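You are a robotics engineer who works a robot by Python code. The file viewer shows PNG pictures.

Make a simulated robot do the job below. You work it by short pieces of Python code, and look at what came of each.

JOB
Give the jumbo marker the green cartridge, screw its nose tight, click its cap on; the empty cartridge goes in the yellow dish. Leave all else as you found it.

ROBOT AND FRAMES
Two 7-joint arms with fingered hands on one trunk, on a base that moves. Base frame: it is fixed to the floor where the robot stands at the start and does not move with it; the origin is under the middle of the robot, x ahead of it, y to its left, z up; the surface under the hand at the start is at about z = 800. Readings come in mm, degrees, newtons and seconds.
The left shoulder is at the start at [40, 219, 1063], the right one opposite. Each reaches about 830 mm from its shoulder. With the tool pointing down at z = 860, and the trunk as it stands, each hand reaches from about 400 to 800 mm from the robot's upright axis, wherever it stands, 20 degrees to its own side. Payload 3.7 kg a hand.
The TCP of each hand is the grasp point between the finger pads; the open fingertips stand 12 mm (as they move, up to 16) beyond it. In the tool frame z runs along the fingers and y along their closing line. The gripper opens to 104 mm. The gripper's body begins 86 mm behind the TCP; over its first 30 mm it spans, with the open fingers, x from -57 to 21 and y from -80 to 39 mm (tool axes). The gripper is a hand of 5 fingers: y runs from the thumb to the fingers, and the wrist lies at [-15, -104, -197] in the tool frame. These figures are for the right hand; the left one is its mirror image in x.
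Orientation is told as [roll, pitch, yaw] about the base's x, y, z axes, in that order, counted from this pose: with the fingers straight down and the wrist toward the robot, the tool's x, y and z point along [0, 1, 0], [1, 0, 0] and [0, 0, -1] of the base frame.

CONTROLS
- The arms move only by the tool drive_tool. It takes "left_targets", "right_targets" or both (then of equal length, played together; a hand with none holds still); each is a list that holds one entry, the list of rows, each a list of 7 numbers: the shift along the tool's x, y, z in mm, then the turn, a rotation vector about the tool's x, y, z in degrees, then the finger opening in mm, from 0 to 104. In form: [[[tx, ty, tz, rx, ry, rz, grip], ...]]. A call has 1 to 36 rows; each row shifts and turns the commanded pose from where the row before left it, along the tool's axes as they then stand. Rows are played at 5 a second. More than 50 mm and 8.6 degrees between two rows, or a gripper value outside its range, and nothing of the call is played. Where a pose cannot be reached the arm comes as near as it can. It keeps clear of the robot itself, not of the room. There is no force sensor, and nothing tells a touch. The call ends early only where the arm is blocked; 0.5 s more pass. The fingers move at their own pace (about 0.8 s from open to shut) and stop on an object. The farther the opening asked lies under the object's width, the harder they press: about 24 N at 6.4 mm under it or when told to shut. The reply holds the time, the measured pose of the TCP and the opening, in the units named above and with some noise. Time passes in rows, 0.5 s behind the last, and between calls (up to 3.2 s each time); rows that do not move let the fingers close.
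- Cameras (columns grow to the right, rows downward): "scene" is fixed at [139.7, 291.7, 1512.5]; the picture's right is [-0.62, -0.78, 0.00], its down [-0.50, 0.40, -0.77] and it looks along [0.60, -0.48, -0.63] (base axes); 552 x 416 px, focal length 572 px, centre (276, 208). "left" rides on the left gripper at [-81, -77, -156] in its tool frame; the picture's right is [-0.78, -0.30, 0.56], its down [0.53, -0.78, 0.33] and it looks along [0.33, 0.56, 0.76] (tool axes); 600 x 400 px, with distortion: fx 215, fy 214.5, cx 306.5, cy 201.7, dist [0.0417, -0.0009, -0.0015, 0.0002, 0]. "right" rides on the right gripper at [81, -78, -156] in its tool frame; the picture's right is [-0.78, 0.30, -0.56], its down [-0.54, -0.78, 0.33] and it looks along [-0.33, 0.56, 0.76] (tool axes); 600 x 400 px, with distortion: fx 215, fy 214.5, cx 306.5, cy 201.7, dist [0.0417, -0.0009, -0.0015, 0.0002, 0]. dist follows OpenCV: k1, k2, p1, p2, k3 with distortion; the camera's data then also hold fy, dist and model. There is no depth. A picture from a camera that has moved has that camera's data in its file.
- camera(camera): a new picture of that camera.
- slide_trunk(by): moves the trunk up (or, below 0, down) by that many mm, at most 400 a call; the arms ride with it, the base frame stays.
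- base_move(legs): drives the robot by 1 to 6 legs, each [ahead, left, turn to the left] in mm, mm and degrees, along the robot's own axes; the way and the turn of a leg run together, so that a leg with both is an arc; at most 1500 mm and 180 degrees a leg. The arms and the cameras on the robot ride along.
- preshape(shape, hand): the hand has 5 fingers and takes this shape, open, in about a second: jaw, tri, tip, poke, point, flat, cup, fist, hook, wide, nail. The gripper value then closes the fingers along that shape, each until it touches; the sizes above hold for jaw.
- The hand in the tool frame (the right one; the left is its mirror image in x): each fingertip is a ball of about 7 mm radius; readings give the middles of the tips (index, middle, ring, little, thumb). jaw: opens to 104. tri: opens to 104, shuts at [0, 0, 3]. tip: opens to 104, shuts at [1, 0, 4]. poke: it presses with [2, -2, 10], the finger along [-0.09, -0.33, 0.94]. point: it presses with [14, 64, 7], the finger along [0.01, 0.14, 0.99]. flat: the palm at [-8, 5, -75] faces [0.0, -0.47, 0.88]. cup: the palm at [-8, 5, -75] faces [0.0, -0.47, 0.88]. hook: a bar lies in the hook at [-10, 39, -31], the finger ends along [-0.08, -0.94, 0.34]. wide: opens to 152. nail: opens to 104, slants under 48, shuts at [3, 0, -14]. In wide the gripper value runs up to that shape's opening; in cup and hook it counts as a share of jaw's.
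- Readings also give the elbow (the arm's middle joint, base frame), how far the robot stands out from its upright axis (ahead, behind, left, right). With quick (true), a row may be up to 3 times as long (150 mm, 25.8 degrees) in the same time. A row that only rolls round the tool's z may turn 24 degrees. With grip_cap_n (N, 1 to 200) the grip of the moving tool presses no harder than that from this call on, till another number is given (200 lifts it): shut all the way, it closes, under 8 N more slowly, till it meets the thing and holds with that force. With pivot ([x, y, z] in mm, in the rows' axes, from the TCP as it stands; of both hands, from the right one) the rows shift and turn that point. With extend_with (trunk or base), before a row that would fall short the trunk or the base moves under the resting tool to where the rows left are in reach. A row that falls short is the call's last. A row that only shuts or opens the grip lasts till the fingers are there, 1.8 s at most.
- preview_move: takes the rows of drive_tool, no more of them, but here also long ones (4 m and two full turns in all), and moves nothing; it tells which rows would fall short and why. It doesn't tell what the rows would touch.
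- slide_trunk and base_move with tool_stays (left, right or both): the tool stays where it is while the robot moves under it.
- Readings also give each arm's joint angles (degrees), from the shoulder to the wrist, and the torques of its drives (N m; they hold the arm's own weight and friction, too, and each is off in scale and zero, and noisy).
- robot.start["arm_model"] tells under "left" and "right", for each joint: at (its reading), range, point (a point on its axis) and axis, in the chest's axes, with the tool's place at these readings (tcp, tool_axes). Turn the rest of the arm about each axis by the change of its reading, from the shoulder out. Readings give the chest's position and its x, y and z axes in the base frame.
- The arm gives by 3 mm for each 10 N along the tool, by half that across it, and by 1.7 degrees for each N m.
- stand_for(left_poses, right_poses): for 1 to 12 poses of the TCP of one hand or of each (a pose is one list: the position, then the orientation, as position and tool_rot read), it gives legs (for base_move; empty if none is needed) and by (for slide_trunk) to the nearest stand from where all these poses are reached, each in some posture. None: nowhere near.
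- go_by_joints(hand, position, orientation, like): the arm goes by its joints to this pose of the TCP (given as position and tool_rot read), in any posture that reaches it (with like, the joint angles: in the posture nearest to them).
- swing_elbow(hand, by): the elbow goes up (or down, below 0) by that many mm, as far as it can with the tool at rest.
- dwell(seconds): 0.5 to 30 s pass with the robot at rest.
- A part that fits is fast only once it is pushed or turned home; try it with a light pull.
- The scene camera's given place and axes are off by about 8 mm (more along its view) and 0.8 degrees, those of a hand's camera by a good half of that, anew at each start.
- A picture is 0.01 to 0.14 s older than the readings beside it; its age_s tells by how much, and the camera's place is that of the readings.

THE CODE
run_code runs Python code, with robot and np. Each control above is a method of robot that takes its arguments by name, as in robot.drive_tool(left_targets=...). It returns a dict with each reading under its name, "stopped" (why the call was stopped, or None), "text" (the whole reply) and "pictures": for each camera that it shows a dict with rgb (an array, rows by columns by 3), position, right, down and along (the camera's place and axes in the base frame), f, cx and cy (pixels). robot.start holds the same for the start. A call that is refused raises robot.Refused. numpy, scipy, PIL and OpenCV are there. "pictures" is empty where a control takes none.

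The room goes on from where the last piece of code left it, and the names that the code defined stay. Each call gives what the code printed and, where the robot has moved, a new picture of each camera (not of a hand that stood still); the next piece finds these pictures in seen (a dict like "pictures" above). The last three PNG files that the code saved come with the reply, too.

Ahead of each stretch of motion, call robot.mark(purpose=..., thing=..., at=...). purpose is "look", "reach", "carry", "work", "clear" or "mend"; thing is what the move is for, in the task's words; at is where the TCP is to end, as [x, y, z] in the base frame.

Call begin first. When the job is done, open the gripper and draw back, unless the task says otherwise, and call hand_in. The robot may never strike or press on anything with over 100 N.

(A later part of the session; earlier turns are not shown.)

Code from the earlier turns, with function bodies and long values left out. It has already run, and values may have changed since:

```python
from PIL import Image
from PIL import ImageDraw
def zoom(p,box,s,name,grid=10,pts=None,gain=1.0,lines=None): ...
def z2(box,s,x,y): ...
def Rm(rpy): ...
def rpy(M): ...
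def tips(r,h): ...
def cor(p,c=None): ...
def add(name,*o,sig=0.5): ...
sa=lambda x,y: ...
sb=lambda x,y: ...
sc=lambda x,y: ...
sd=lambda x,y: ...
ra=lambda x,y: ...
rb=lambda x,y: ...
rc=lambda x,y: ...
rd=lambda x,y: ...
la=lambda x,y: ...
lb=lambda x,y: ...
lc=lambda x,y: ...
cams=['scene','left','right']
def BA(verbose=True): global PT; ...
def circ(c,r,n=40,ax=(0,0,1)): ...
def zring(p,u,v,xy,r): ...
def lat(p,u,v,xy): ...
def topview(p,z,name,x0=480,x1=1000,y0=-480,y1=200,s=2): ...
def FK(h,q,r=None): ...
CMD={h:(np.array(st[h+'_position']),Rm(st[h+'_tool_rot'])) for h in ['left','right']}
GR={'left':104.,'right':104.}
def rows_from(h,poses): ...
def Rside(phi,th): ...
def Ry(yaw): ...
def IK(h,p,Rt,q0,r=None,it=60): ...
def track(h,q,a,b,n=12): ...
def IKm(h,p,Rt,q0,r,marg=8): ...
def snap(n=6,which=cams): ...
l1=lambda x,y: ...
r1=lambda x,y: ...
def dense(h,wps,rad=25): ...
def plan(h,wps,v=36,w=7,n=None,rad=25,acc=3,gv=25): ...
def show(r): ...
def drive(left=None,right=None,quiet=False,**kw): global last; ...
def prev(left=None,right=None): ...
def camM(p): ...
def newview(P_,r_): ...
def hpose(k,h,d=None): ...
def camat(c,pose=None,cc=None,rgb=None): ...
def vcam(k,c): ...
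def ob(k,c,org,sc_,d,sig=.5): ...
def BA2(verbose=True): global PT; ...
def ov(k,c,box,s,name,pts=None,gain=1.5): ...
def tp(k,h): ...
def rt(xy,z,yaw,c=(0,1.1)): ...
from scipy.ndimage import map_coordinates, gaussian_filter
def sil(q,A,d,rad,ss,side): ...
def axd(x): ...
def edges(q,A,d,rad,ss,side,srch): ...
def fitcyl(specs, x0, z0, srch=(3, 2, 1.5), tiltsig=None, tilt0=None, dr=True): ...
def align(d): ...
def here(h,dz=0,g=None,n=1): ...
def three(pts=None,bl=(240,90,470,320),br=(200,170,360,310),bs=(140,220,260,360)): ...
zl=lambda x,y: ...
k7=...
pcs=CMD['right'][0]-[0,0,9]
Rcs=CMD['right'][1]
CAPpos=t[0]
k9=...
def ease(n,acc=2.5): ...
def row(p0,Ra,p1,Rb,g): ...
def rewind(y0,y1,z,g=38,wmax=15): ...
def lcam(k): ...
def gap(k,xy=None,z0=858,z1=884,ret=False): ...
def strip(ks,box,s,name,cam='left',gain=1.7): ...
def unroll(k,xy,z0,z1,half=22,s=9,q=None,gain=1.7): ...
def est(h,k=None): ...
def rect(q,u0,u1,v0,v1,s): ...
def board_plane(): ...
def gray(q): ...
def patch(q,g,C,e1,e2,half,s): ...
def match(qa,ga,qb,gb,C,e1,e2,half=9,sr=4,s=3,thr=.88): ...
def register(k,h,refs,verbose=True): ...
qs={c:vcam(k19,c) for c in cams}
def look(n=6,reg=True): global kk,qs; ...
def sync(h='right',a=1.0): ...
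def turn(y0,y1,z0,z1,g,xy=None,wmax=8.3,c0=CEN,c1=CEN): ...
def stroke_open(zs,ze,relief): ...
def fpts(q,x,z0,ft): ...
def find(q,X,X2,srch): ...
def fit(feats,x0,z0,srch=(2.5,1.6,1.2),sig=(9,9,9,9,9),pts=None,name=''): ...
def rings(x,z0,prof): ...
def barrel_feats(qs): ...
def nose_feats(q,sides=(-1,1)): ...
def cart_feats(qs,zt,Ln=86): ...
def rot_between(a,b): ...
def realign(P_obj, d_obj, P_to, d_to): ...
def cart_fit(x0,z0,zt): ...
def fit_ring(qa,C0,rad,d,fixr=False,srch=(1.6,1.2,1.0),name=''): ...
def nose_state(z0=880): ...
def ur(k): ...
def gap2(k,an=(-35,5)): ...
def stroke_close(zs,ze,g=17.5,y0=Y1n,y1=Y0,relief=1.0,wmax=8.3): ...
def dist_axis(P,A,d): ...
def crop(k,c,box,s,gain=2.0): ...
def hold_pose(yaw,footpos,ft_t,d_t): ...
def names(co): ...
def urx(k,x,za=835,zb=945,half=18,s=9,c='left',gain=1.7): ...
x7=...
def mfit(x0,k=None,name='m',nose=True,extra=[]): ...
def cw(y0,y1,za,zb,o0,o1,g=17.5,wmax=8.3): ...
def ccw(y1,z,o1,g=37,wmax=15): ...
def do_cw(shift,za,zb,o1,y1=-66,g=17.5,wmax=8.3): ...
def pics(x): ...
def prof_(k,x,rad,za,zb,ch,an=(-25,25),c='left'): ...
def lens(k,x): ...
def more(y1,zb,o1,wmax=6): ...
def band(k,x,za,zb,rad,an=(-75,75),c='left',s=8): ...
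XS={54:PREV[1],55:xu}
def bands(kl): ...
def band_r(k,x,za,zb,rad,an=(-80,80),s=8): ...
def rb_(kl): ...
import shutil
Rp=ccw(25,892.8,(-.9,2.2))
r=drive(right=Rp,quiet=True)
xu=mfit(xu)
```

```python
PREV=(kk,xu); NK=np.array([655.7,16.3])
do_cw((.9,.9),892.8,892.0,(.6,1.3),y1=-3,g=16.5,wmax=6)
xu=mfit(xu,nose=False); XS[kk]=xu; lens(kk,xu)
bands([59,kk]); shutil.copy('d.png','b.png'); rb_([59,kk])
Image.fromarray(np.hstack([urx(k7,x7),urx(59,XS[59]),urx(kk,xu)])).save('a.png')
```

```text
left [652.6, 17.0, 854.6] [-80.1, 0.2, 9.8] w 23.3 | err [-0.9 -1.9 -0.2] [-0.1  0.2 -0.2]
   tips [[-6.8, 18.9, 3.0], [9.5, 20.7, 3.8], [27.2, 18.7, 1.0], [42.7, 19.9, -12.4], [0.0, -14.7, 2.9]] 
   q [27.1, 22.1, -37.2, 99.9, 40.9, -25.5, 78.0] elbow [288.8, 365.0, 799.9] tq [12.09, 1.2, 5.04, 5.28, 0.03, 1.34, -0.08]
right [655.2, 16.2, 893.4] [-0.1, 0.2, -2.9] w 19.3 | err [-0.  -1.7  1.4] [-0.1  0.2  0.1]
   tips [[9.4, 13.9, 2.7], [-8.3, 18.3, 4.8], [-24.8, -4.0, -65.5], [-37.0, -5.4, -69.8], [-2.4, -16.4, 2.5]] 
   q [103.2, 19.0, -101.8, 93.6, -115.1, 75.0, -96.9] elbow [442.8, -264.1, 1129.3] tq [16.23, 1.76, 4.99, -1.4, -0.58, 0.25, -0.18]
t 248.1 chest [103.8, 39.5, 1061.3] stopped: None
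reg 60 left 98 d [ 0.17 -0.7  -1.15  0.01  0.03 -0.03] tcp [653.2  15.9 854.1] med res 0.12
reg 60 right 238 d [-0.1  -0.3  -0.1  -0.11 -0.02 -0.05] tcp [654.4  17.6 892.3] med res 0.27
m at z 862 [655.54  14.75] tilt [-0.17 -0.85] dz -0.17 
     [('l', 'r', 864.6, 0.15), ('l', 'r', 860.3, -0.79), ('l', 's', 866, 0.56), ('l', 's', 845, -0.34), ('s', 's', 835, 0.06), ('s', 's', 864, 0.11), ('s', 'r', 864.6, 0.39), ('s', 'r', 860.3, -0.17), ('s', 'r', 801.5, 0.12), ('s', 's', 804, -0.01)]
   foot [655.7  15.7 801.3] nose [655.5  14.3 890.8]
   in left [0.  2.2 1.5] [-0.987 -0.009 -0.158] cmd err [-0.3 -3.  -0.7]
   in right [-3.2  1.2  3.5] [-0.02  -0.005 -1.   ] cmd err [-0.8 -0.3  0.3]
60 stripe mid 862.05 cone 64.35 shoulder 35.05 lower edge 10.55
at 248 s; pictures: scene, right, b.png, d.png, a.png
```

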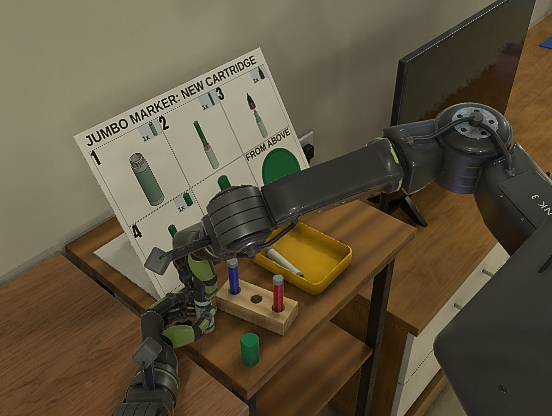

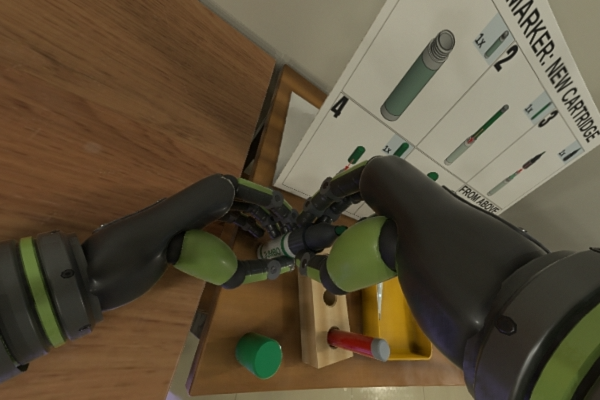

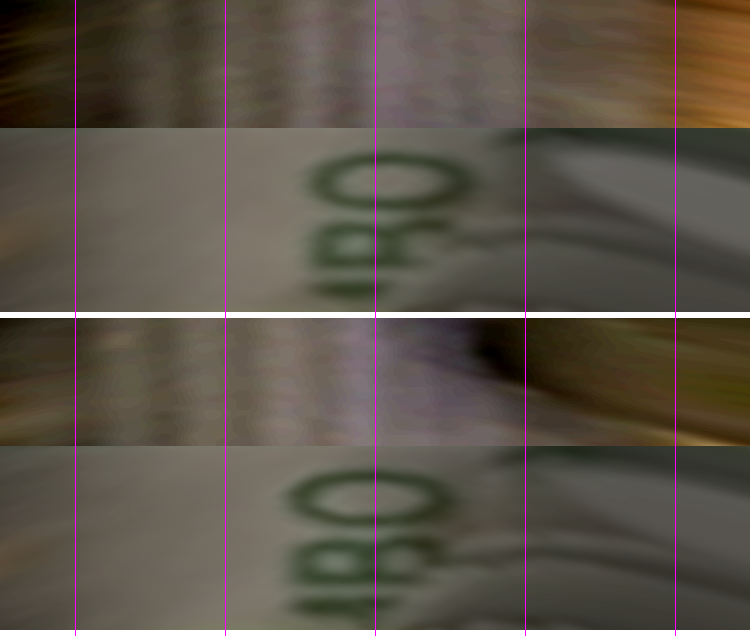

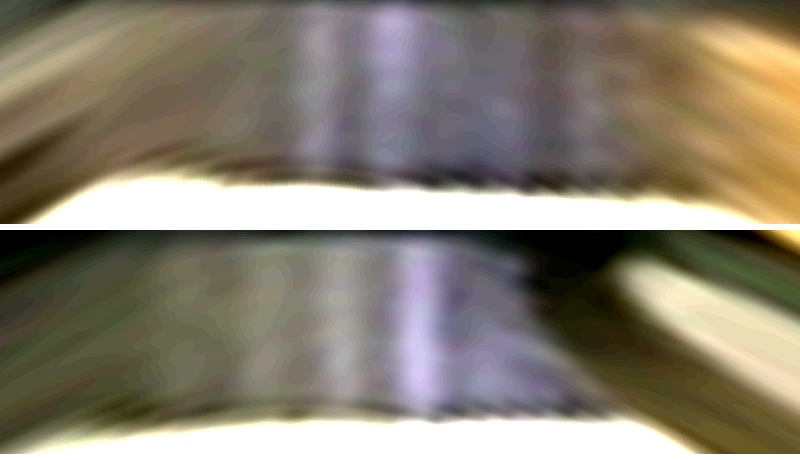

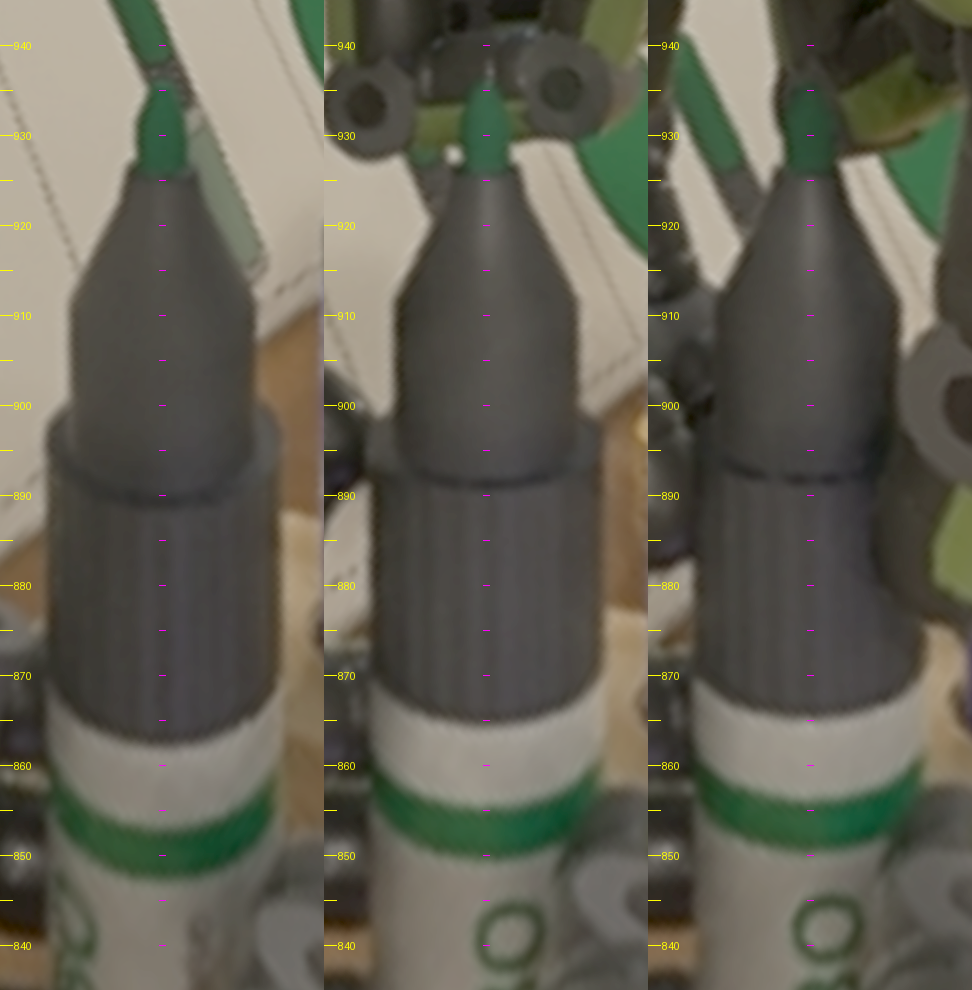

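```python
PREV=(kk,xu)
more(-13,891.9,(.7,1.6),wmax=5)
xu=mfit(xu,nose=False); XS[kk]=xu; lens(kk,xu)
bands([59,60,kk]); shutil.copy('d.png','b.png'); rb_([59,60,kk])
Image.fromarray(np.hstack([crop(k,'right',(270,205,335,275),7,2.4) for k in (59,60,kk)])).save('a.png')
```

```text
left [652.8, 14.6, 855.3] [-80.1, 0.1, 9.8] w 23.1 | err [-0.7 -4.3  0.5] [-0.1  0.1 -0.2]
   tips [[-5.9, 18.2, 3.2], [9.5, 20.7, 3.8], [27.2, 18.7, 1.0], [42.7, 19.9, -12.4], [0.0, -14.7, 2.9]] 
   q [27.0, 21.9, -37.2, 99.9, 40.7, -25.5, 78.0] elbow [289.1, 365.9, 803.0] tq [11.51, 1.11, 5.82, 4.34, -0.13, 1.2, -0.02]
right [655.4, 16.5, 893.3] [0.1, 0.0, -12.9] w 20.1 | err [ 0.  -1.8  1.4] [ 0.1 -0.   0.1]
   tips [[9.0, 13.1, 2.6], [-9.7, 18.9, 3.9], [-24.8, -4.0, -65.5], [-37.0, -5.4, -69.8], [2.2, -14.6, 1.6]] 
   q [103.3, 16.0, -102.0, 91.5, -114.8, 80.8, -87.8] elbow [447.3, -247.5, 1132.7] tq [15.49, 2.33, 3.87, -1.1, -0.23, 0.87, -0.14]
t 249.0 chest [103.6, 39.6, 1061.3] stopped: None
reg 61 left 117 d [ 0.29  0.26 -1.11 -0.03  0.05 -0.04] tcp [653.1  15.1 854.4] med res 0.12
reg 61 right 230 d [ 0.    0.4  -0.65 -0.03  0.03  0.03] tcp [654.8  18.  892.2] med res 0.21
m at z 862 [654.56  13.88] tilt [-0.96 -2.33] dz 0.66 
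     [('l', 'r', 864.6, 0.15), ('l', 'r', 860.3, -0.79), ('l', 's', 866, -0.59), ('l', 's', 845, -0.29), ('s', 's', 835, 0.13), ('s', 's', 864, 0.01), ('s', 'r', 864.6, 0.26), ('s', 'r', 860.3, -0.09), ('s', 'r', 801.5, 0.11), ('s', 's', 804, -0.04)]
   foot [655.6  16.3 802.2] nose [654.1  12.7 891.6]
   in left [0.  1.4 1.2] [-0.991 -0.025 -0.135] cmd err [-0.5 -3.8 -0.4]
   in right [-5.2  0.5  3.5] [-0.043 -0.008 -0.999] cmd err [-0.6 -0.4  0.3]
61 stripe mid 862.05 cone 64.15 shoulder 36.5 lower edge 10.5
at 249 s; pictures: scene, right, b.png, d.png, a.png
```

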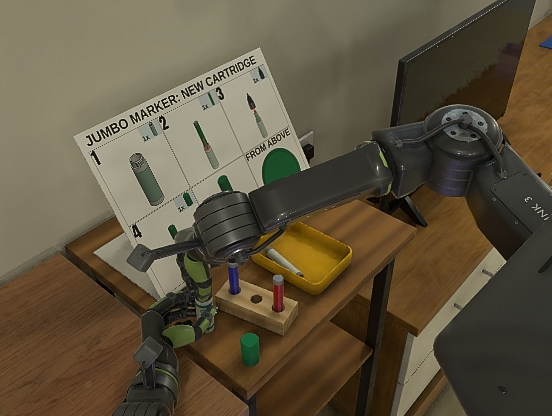

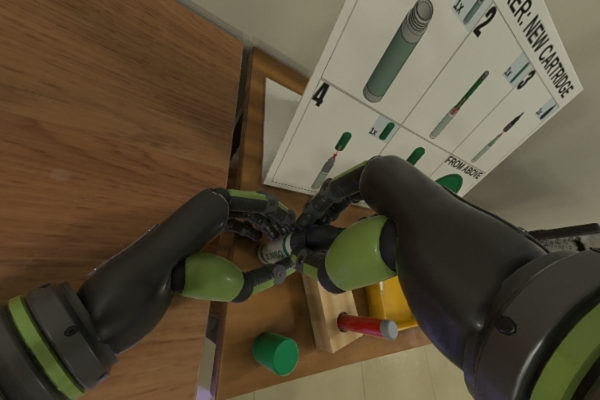

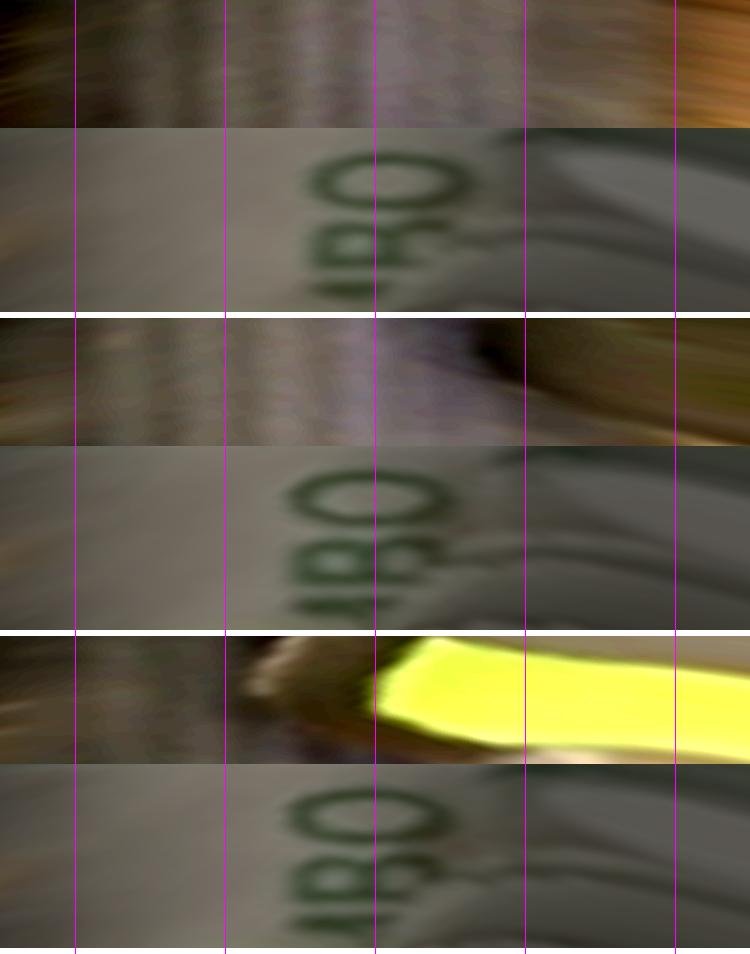

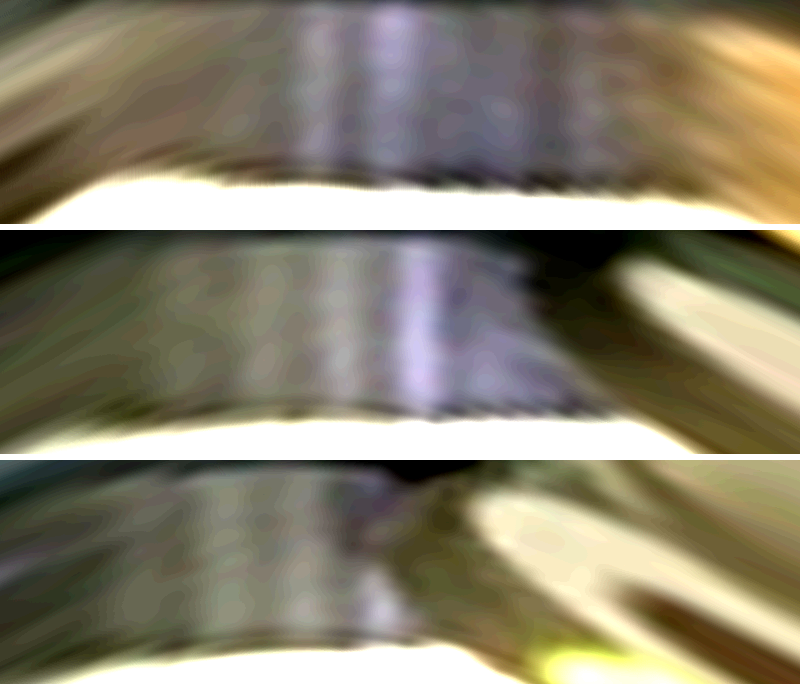

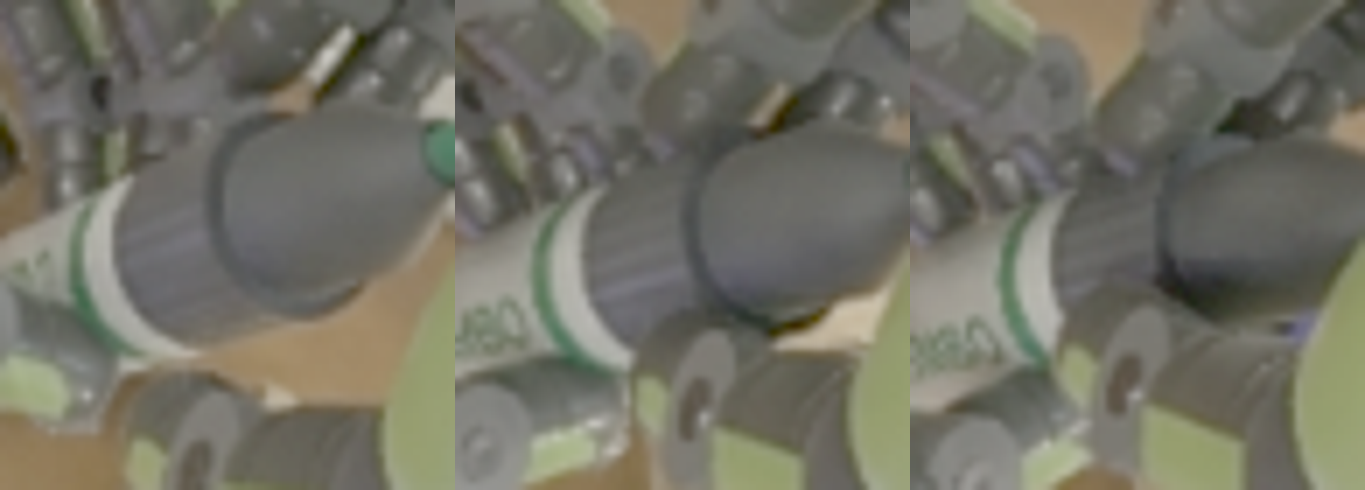

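```python
def band2(k,x,za,zb,rad,an=(-110,80),c='left',s=8):
    return band(k,x,za,zb,rad,an,c,s)
q9={c:vcam(k9,c) for c in cams}; x9=fit(barrel_feats(q9)+[(q9['left'],('sil',10.4,902,909,1))],x7,862,name='k9')
XS[k7]=x7; XS[k9]=x9
ims=[]
for k in (k7,k9,59,60):
    n_=band2(k,XS[k],876,893,12.5).astype(float).mean(2); n_=n_-gaussian_filter(n_,(0,35)); n_=gaussian_filter(n_,(20,2)); n_=np.repeat(np.clip(n_*22+128,0,255)[...,None],3,2)[40:110]
    b_=255*(band2(k,XS[k],830,858,13)/255.)**(1/1.5); ims+=[n_,b_,np.full((6,n_.shape[1],3),255)]
im=Image.fromarray(np.vstack(ims).astype(np.uint8)); dr=ImageDraw.Draw(im)
for a_ in range(-105,80,15): dr.line([(a_+110)*5,0,(a_+110)*5,12],fill=(255,0,255)); dr.text(((a_+110)*5+2,0),str(a_),fill=(255,0,0))
im.save('a.png')
lens(k7,x7); lens(k9,x9)
for k in (k7,k9,54,59,60):
    x=XS[k]; d=axd(x); w=vcam(k,'left')['position']-np.array([x[0],x[1],873.]); print(k,'elev',np.degrees(np.arcsin(w@d/np.linalg.norm(w))).round(1),'az',np.degrees(np.arctan2(w[1],w[0])).round(1),np.linalg.norm(w).round(1))
```

```text
k9 at z 862 [649.17  14.8 ] tilt [-1.02  0.73] dz -0.61 
     [('l', 'r', 864.6, 0.15), ('l', 'r', 860.3, -0.81), ('l', 's', 858, 0.01), ('l', 's', 866, None), ('s', 'r', 801.5, -0.03), ('s', 's', 858, 0.16), ('s', 's', 850, -0.08), ('s', 'r', 864.6, 0.31), ('s', 'r', 860.3, -0.02), ('l', 's', 902, -0.08)]
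7 stripe mid 862.1 cone 64.6 shoulder 35.05 lower edge 10.4
9 stripe mid 862.05 cone 64.7 shoulder 35.2 lower edge 10.35
7 elev 36.9 az 135.0 167.8
9 elev 37.1 az 135.0 167.8
54 elev 30.8 az 129.6 174.5
59 elev 31.1 az 129.5 175.1
60 elev 28.7 az 129.2 175.4
at 249 s; pictures: a.png
```

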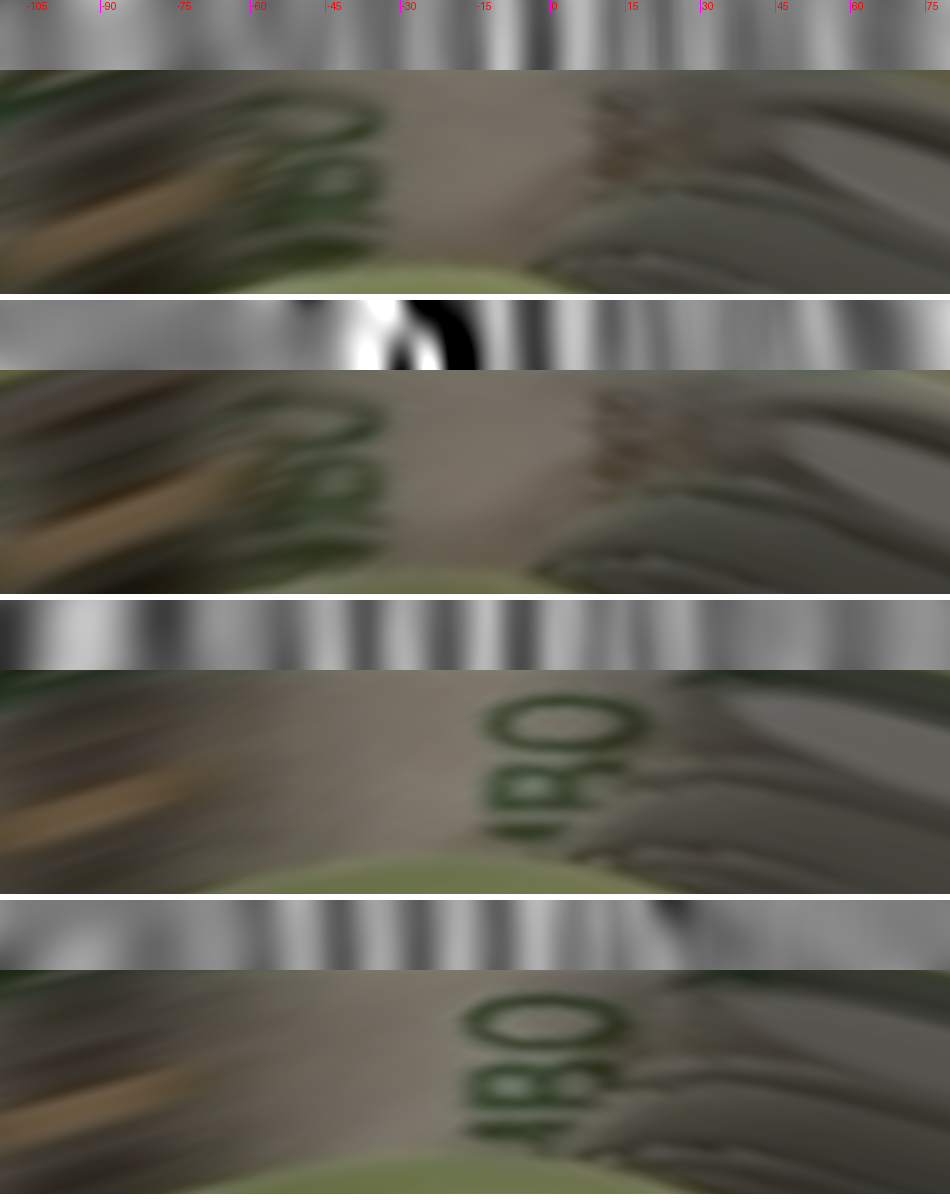

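```python
Fc=[]
for k in (48,55,60,61,59):
    q=vcam(k,'right'); Fc+=[(q,('ring',13,847,-180,175)),(q,('sil',13,804,844,1)),(q,('sil',13,804,844,-1)),(q,('ring',13,801.5,-70,70))]
q=vcam(kk,'scene'); Fs=[(q,('ring',13,847,-180,175)),(q,('sil',13,804,844,1)),(q,('sil',13,804,844,-1)),(q,('ring',13,801.5,-70,70))]
xc=fit(Fc+Fs,[562.7,-3.8,0,0,-.5],830,sig=(9,9,.2,.2,9),name='cap')
CP=[(801.5,13),(847,13)]
ov(kk,'right',(235,315,320,390),8,'a.png',rings(xc,830,CP)); ov(kk,'scene',(225,320,275,380),10,'b.png',rings(xc,830,CP))
print(pcs,rpy(Rcs),CAPpos); print(qs['left']['position'],hpose(kk,'left'))
```

```text
cap at z 830 [563.4   -3.73] tilt [ 0.27 -1.94] dz -1.22 
     [('r', 'r', 847, 0.3), ('r', 's', 804, -0.04), ('r', 's', 804, -0.33), ('r', 'r', 801.5, 0.33), ('r', 'r', 847, 0.38), ('r', 's', 804, -0.03), ('r', 's', 804, 0.54), ('r', 'r', 801.5, 0.01), ('r', 'r', 847, 0.31), ('r', 's', 804, -0.3), ('r', 's', 804, -0.41), ('r', 'r', 801.5, 0.28), ('r', 'r', 847, 0.35), ('r', 's', 804, -0.18), ('r', 's', 804, 0.71), ('r', 'r', 801.5, 0.21), ('r', 'r', 847, 0.22), ('r', 's', 804, -0.14), ('r', 's', 804, -0.11), ('r', 'r', 801.5, 0.55), ('s', 'r', 847, 0.13), ('s', 's', 804, 0.15), ('s', 's', 804, 0.52), ('s', 'r', 801.5, 0.21)]
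[563.61671147  -3.991013   831.3       ] [ 0.  0. 10.] [562.7  -3.8 845.8]
[558.57534864 132.43527639 958.92081129] (array([653.06732266,  15.09691524, 854.36409871]), array([[-0.03085143,  0.98569014,  0.16572004],
       [ 0.16882812,  0.16855566, -0.97112618],
       [-0.98516255, -0.00198243, -0.1716124 ]]))
at 249 s; pictures: a.png, b.png
```

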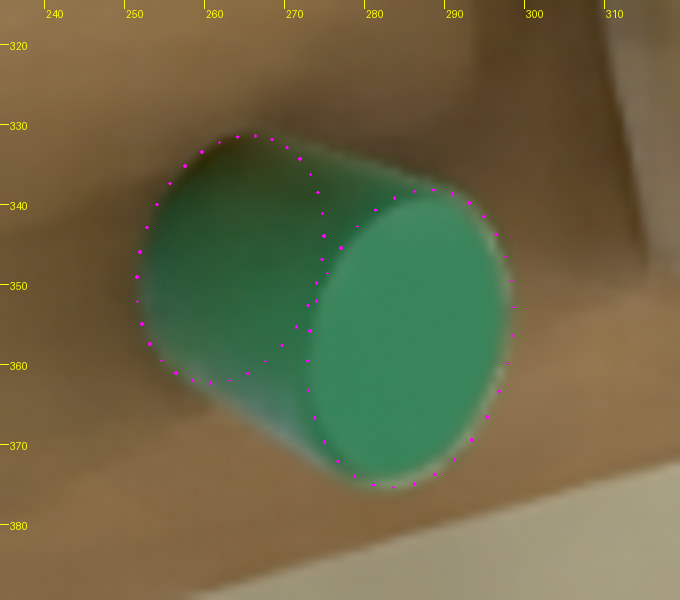

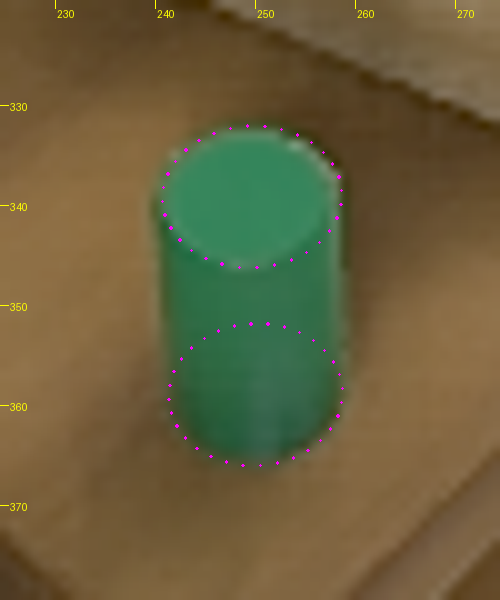

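```python
CAPxy=np.array([563.3,-3.8])
pk,Rk=rt(CAPxy,832.0,10,(-.3,1.5)); pk=pk+[-.3,1.2,0]
pnow=CMD['right'][0]; Rnow=CMD['right'][1]
Rp=here('right',0,42)
sv=GR['right']; GR['right']=42.
Rp+=plan('right',[(np.array([pnow[0]-1,pnow[1]-1,972]),Ry(-8),44,22),(np.array([pk[0]+12,pk[1]+3,962]),Ry(8),44,45),(np.array([pk[0],pk[1],880]),Rk,44,15),(pk,Rk,44)],v=30)
GR['right']=sv
for p_,R_,g in Rp:
    tips=p_+np.array([[9,29,4],[-9,29,4],[0,-29,3]])@R_.T
    print(p_.round(0),round(rpy(R_)[2]),g,'tips r',np.linalg.norm(tips[:,:2]-[655.5,16],axis=1).round(0),'tip bottom',round(tips[0,2]-7))
print(prev(right=Rp))
```

```text
[655.  18. 892.] -13 42.0 tips r [31. 29. 30.] tip bottom 881
[655.  18. 900.] -13 42.19427149076679 tips r [30. 29. 30.] tip bottom 889
[655.  18. 917.] -11 42.631382344992055 tips r [30. 29. 30.] tip bottom 906
[655.  18. 944.] -10 43.311332562675815 tips r [30. 29. 30.] tip bottom 933
[644.  15. 969.] -6 43.96198461080299 tips r [19. 21. 40.] tip bottom 958
[616.   9. 967.] 0 44.0 tips r [11. 19. 69.] tip bottom 956
[589.   4. 959.] 5 44.0 tips r [39. 42. 97.] tip bottom 948
[571.  -0. 936.] 8 44.0 tips r [ 57.  58. 115.] tip bottom 925
[566.  -2. 908.] 9 44.0 tips r [ 63.  64. 121.] tip bottom 897
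[562.  -2. 879.] 10 44.0 tips r [ 67.  67. 124.] tip bottom 868
[561.  -3. 853.] 10 44.0 tips r [ 67.  68. 125.] tip bottom 842
[561.  -3. 838.] 10 44.0 tips r [ 67.  68. 125.] tip bottom 827
[561.  -3. 832.] 10 44.0 tips r [ 67.  68. 125.] tip bottom 821
every row is in reach
True
at 249 s; pictures: scene
```

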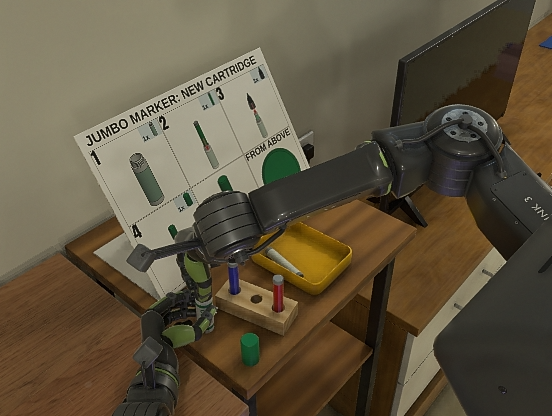

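```python
robot.mark(purpose="reach",thing="cap",at=[float(x) for x in pk])
r=drive(right=Rp); look()
xu=mfit(xu); XS[kk]=xu; lens(kk,xu)
q=qs['right']; xc2=fit([(q,('ring',13,847,-180,175)),(q,('sil',13,804,844,-1)),(q,('ring',13,801.5,-70,70))],xc,830,sig=(9,9,.1,.1,.3),name='cap')
p,Rr=hpose(kk,'right'); print('cap in tool',(Rr.T@(np.r_[xc2[:2],830]-p)).round(1),(Rr.T@(np.r_[xc[:2],830]-p)).round(1),'err',(p-CMD['right'][0]).round(1))
ov(kk,'right',(220,180,360,320),6,'b.png',rings(xc2,830,CP)); ov(kk,'scene',(170,250,290,390),7,'c.png',rings(xc2,830,CP))
Image.fromarray(np.hstack([urx(k7,x7),urx(59,XS[59]),urx(kk,xu)])).save('a.png')
```

```text
left [654.5, 16.3, 855.3] [-80.2, 0.2, 10.0] w 22.8 | err [ 1.  -2.6  0.5] [-0.2  0.2  0. ]
   tips [[-5.9, 18.2, 3.2], [10.7, 19.3, 3.4], [27.0, 17.5, 0.6], [42.7, 19.9, -12.4], [-0.7, -15.9, 2.3]] 
   q [26.8, 21.9, -37.0, 99.8, 40.5, -25.5, 78.1] elbow [290.6, 363.9, 806.5] tq [12.0, -0.31, 3.84, 5.76, 0.1, 1.29, -0.14]
right [560.1, -5.4, 831.2] [0.0, -0.1, 9.9] w 42.3 | err [-1.4 -2.8 -0.8] [ 0.  -0.1 -0.1]
   tips [[8.5, 29.8, 4.0], [-8.7, 29.6, 3.1], [-25.6, -7.0, -55.0], [-36.5, -7.9, -62.0], [-0.3, -30.4, 3.0]] 
   q [97.7, 30.2, -105.1, 118.3, -127.7, 72.1, -92.0] elbow [424.2, -319.8, 1095.2] tq [13.43, 1.46, 5.72, 0.48, -0.84, -0.25, -0.22]
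t 252.9 chest [103.3, 39.0, 1062.9] stopped: None
reg 62 left 238 d [ 0.18 -0.25 -1.08 -0.01  0.02  0.01] tcp [653.8  16.3 854. ] med res 0.1
reg 62 right 75 d [-0.26  0.46 -0.01 -0.09 -0.05  0.02] tcp [560.   -3.7 831.8] med res 0.22
m at z 862 [655.53  15.29] tilt [0.33 1.4 ] dz -0.06 
     [('l', 'r', 864.6, 0.14), ('l', 'r', 860.3, -0.8), ('l', 's', 866, 0.59), ('l', 's', 845, -0.38), ('s', 's', 835, 0.13), ('s', 's', 864, 1.1), ('s', 'r', 864.6, 0.34), ('s', 'r', 860.3, -0.13), ('s', 'r', 801.5, 0.16), ('s', 's', 804, -0.08), ('l', 's', 903, 0.11), ('l', 's', 903, -0.09)]
   foot [655.2  13.8 801.5] nose [655.7  16.  890.9]
   in left [0.  1.5 1.5] [-0.981  0.007 -0.194] cmd err [ 0.3 -2.7 -0.8]
   in right [ 1.4 97.1  3.5] [ 0.021  0.011 -1.   ] cmd err [-1.5 -1.1 -0.2]
62 stripe mid 862.0 cone 64.55 shoulder 35.1 lower edge 10.55
cap at z 830 [563.26  -3.63] tilt [ 0.28 -1.92] dz -1.24 
     [('r', 'r', 847, 0.38), ('r', 's', 804, -0.09), ('r', 'r', 801.5, 0.41)]
cap in tool [-0.5  3.2  1.8] [-0.6  3.4  1.8] err [-1.5 -1.1 -0.2]
at 253 s; pictures: scene, right, b.png, c.png, a.png
```

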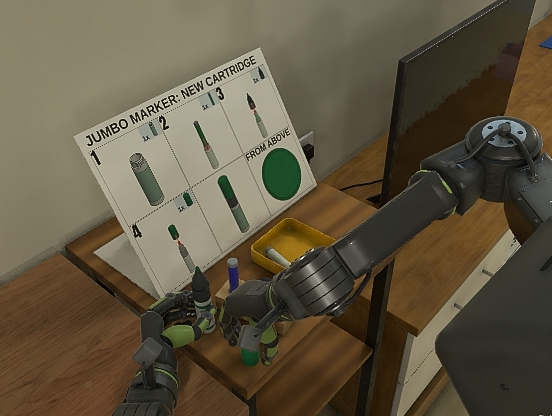

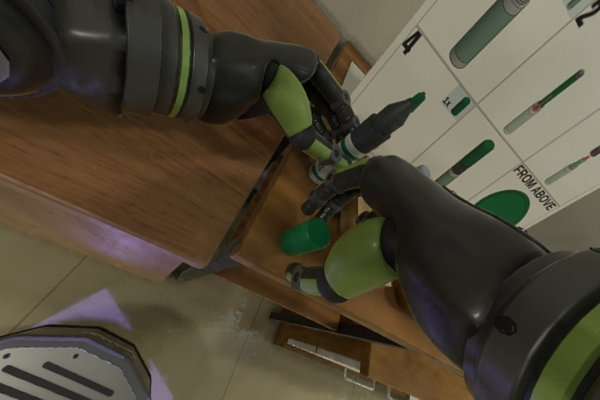

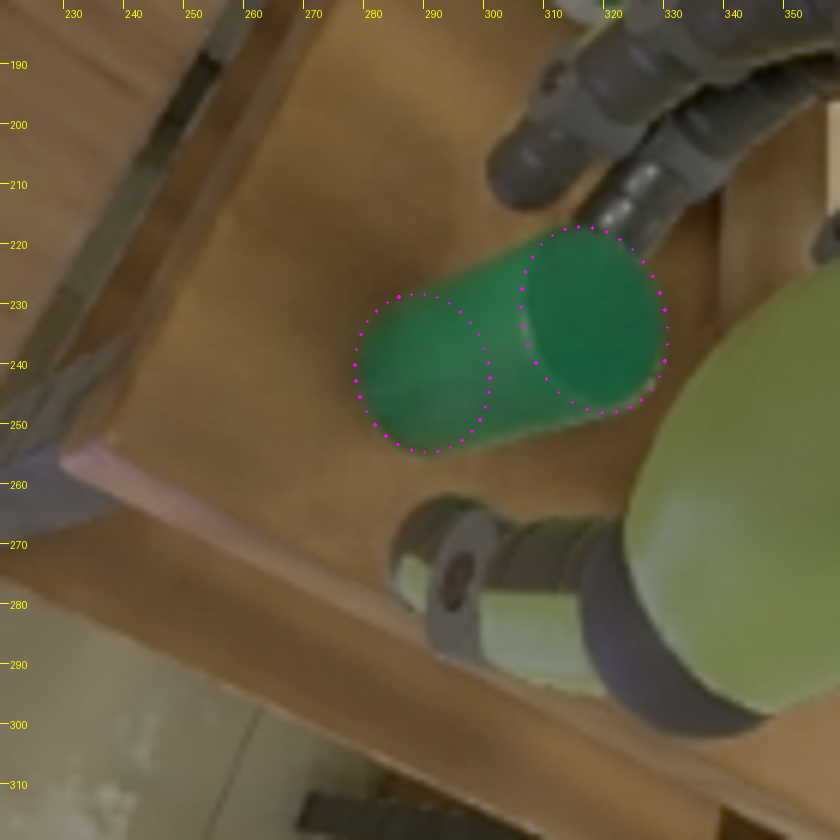

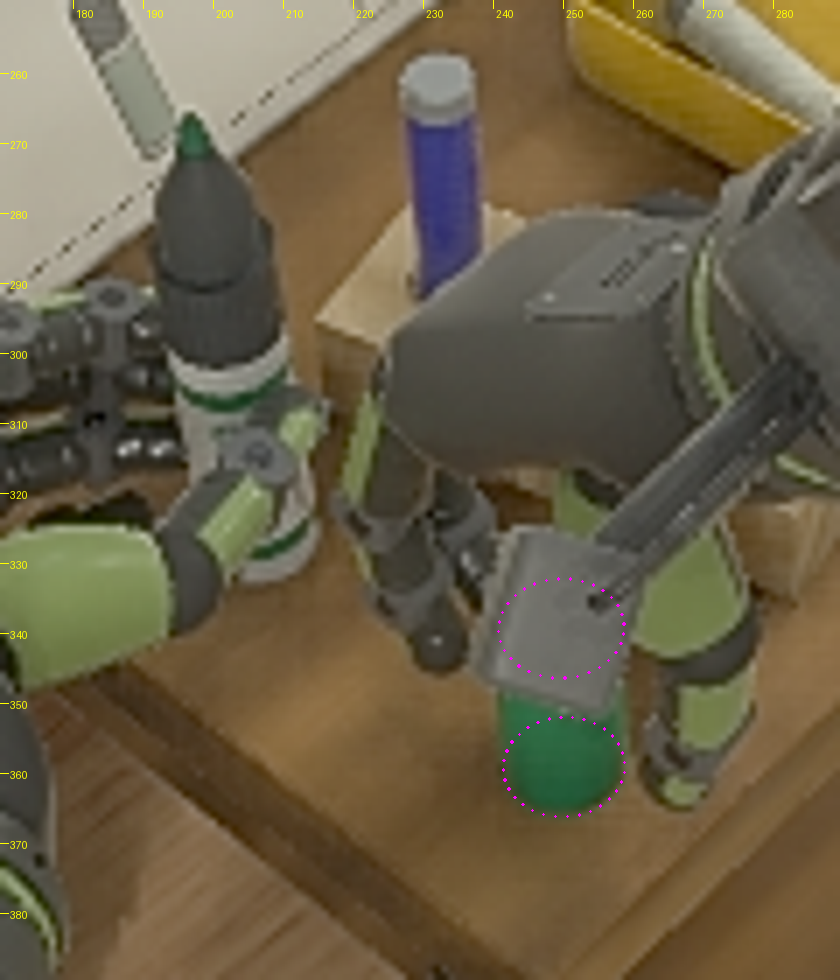

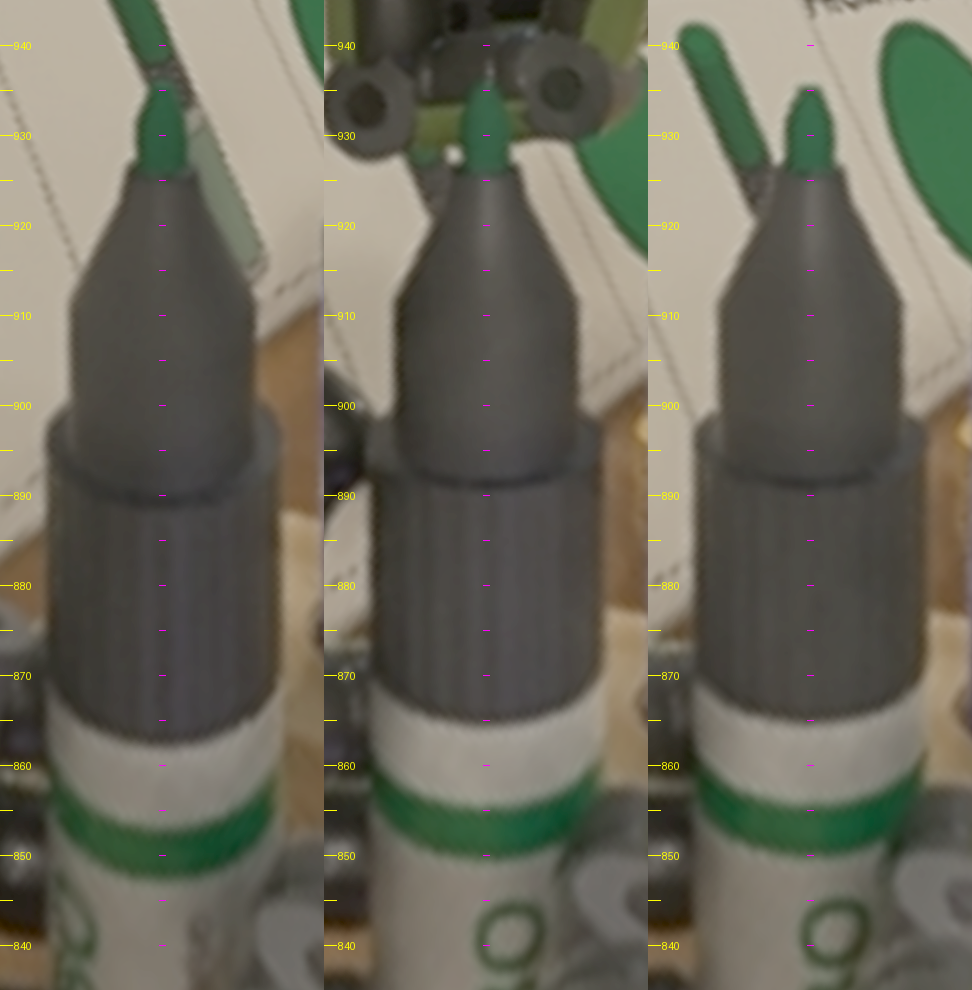

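```python
pc=CMD['right'][0]+CMD['right'][1]@np.array([-.2,1.7,0])
robot.mark(purpose="reach",thing="cap",at=[float(x) for x in pc])
r=drive(right=[(pc,Rk,33.),(pc,Rk,17.5)],quiet=True); print(r['right_width'],r['right_fingertips'])
pa,Ra_=rt(np.array([655.9,16.8]),972.0,10,(-.3,1.5)); pa=pa+[0,1.2,0]
Rp=plan('right',[(pc+[2,0,100],Rk,17.5,40),(np.array([610,9,985.]),Rk,17.5,30),(pa+[0,0,8],Rk,17.5,10),(pa,Rk,17.5)],v=30)
for p_,R_,g in Rp: print(p_.round(0),'cap bottom',round(p_[2]-31),'dist',round(np.linalg.norm(p_[:2]-[655.5,16])))
assert 19.5<r['right_width']<26
robot.mark(purpose="carry",thing="cap",at=[float(x) for x in pa])
r=drive(right=Rp); look()
xu=mfit(xu); XS[kk]=xu
p,Rr=hpose(kk,'right'); cc=p+Rr@np.array([-.3,1.5,0]); xg=np.array([cc[0],cc[1],0,0,cc[2]-832-1.2])
CPr=rings(xg,830,CP)
ov(kk,'left',(300,90,470,260),6,'a.png',CPr); ov(kk,'right',(220,180,360,320),6,'b.png',CPr); ov(kk,'scene',(150,200,260,340),7,'c.png',CPr)
```

```text
19.7 [[9.1, 16.0, 3.0], [-8.3, 16.3, 3.1], [-25.0, -7.0, -59.7], [-35.9, -7.1, -66.0], [0.6, -16.6, 3.0]]
[563.  -2. 840.] cap bottom 809 dist 94
[564.  -2. 857.] cap bottom 826 dist 94
[564.  -2. 884.] cap bottom 853 dist 93
[566.  -2. 913.] cap bottom 882 dist 91
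[576.   0. 941.] cap bottom 910 dist 81
[592.   4. 964.] cap bottom 933 dist 64
[615.  10. 981.] cap bottom 950 dist 41
[640.  15. 982.] cap bottom 951 dist 16
[654.  18. 978.] cap bottom 947 dist 3
[654.  18. 972.] cap bottom 941 dist 2
left [654.4, 16.5, 855.7] [-80.1, 0.2, 10.0] w 22.5 | err [ 0.9 -2.4  0.9] [-0.1  0.2  0. ]
   tips [[-5.6, 18.6, 2.6], [10.7, 19.3, 3.4], [28.7, 17.6, 1.1], [42.7, 19.9, -12.4], [0.1, -14.7, 1.6]] 
   q [26.7, 21.9, -37.0, 99.8, 40.5, -25.3, 78.1] elbow [287.8, 367.7, 804.5] tq [11.63, 0.29, 3.88, 5.1, 0.11, 1.03, -0.12]
right [652.7, 15.6, 972.0] [0.0, 0.0, 9.9] w 20.2 | err [-1.7 -2.4  0. ] [ 0.   0.  -0.1]
   tips [[9.1, 16.0, 3.0], [-8.3, 16.3, 3.1], [-25.8, -4.0, -66.8], [-37.0, -5.7, -71.2], [-0.4, -18.0, 3.5]] 
   q [108.6, 22.8, -95.3, 92.1, -105.5, 73.1, -116.5] elbow [426.7, -283.3, 1157.5] tq [16.05, 1.98, 5.7, -0.94, -0.8, -0.49, -0.08]
t 256.6 chest [104.9, 39.8, 1063.7] stopped: None
reg 63 left 114 d [-0.18 -0.49 -1.03 -0.03 -0.    0.02] tcp [653.8  16.5 854.4] med res 0.13
reg 63 right 313 d [-0.12 -0.35 -0.23 -0.12  0.1   0.02] tcp [653.6  16.1 972.2] med res 0.28
m at z 862 [655.59  15.73] tilt [0.25 1.57] dz 0.01 
     [('l', 'r', 864.6, 0.16), ('l', 'r', 860.3, -0.8), ('l', 's', 866, 0.17), ('l', 's', 845, -0.41), ('s', 's', 835, 0.09), ('s', 's', 864, 0.43), ('s', 'r', 864.6, 0.33), ('s', 'r', 860.3, -0.19), ('s', 'r', 801.5, 0.18), ('s', 's', 804, 0.14), ('l', 's', 903, 0.1), ('l', 's', 903, -0.01)]
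   foot [655.3  14.1 801.5] nose [655.7  16.5 891. ]
   in left [0.  1.6 1.3] [-0.98   0.007 -0.197] cmd err [ 0.2 -2.4 -0.4]
   in right [2.  2.9 3.5] [ 0.024  0.007 -1.   ] cmd err [-0.8 -1.9  0.2]
at 257 s; pictures: scene, right, a.png, b.png, c.png
```

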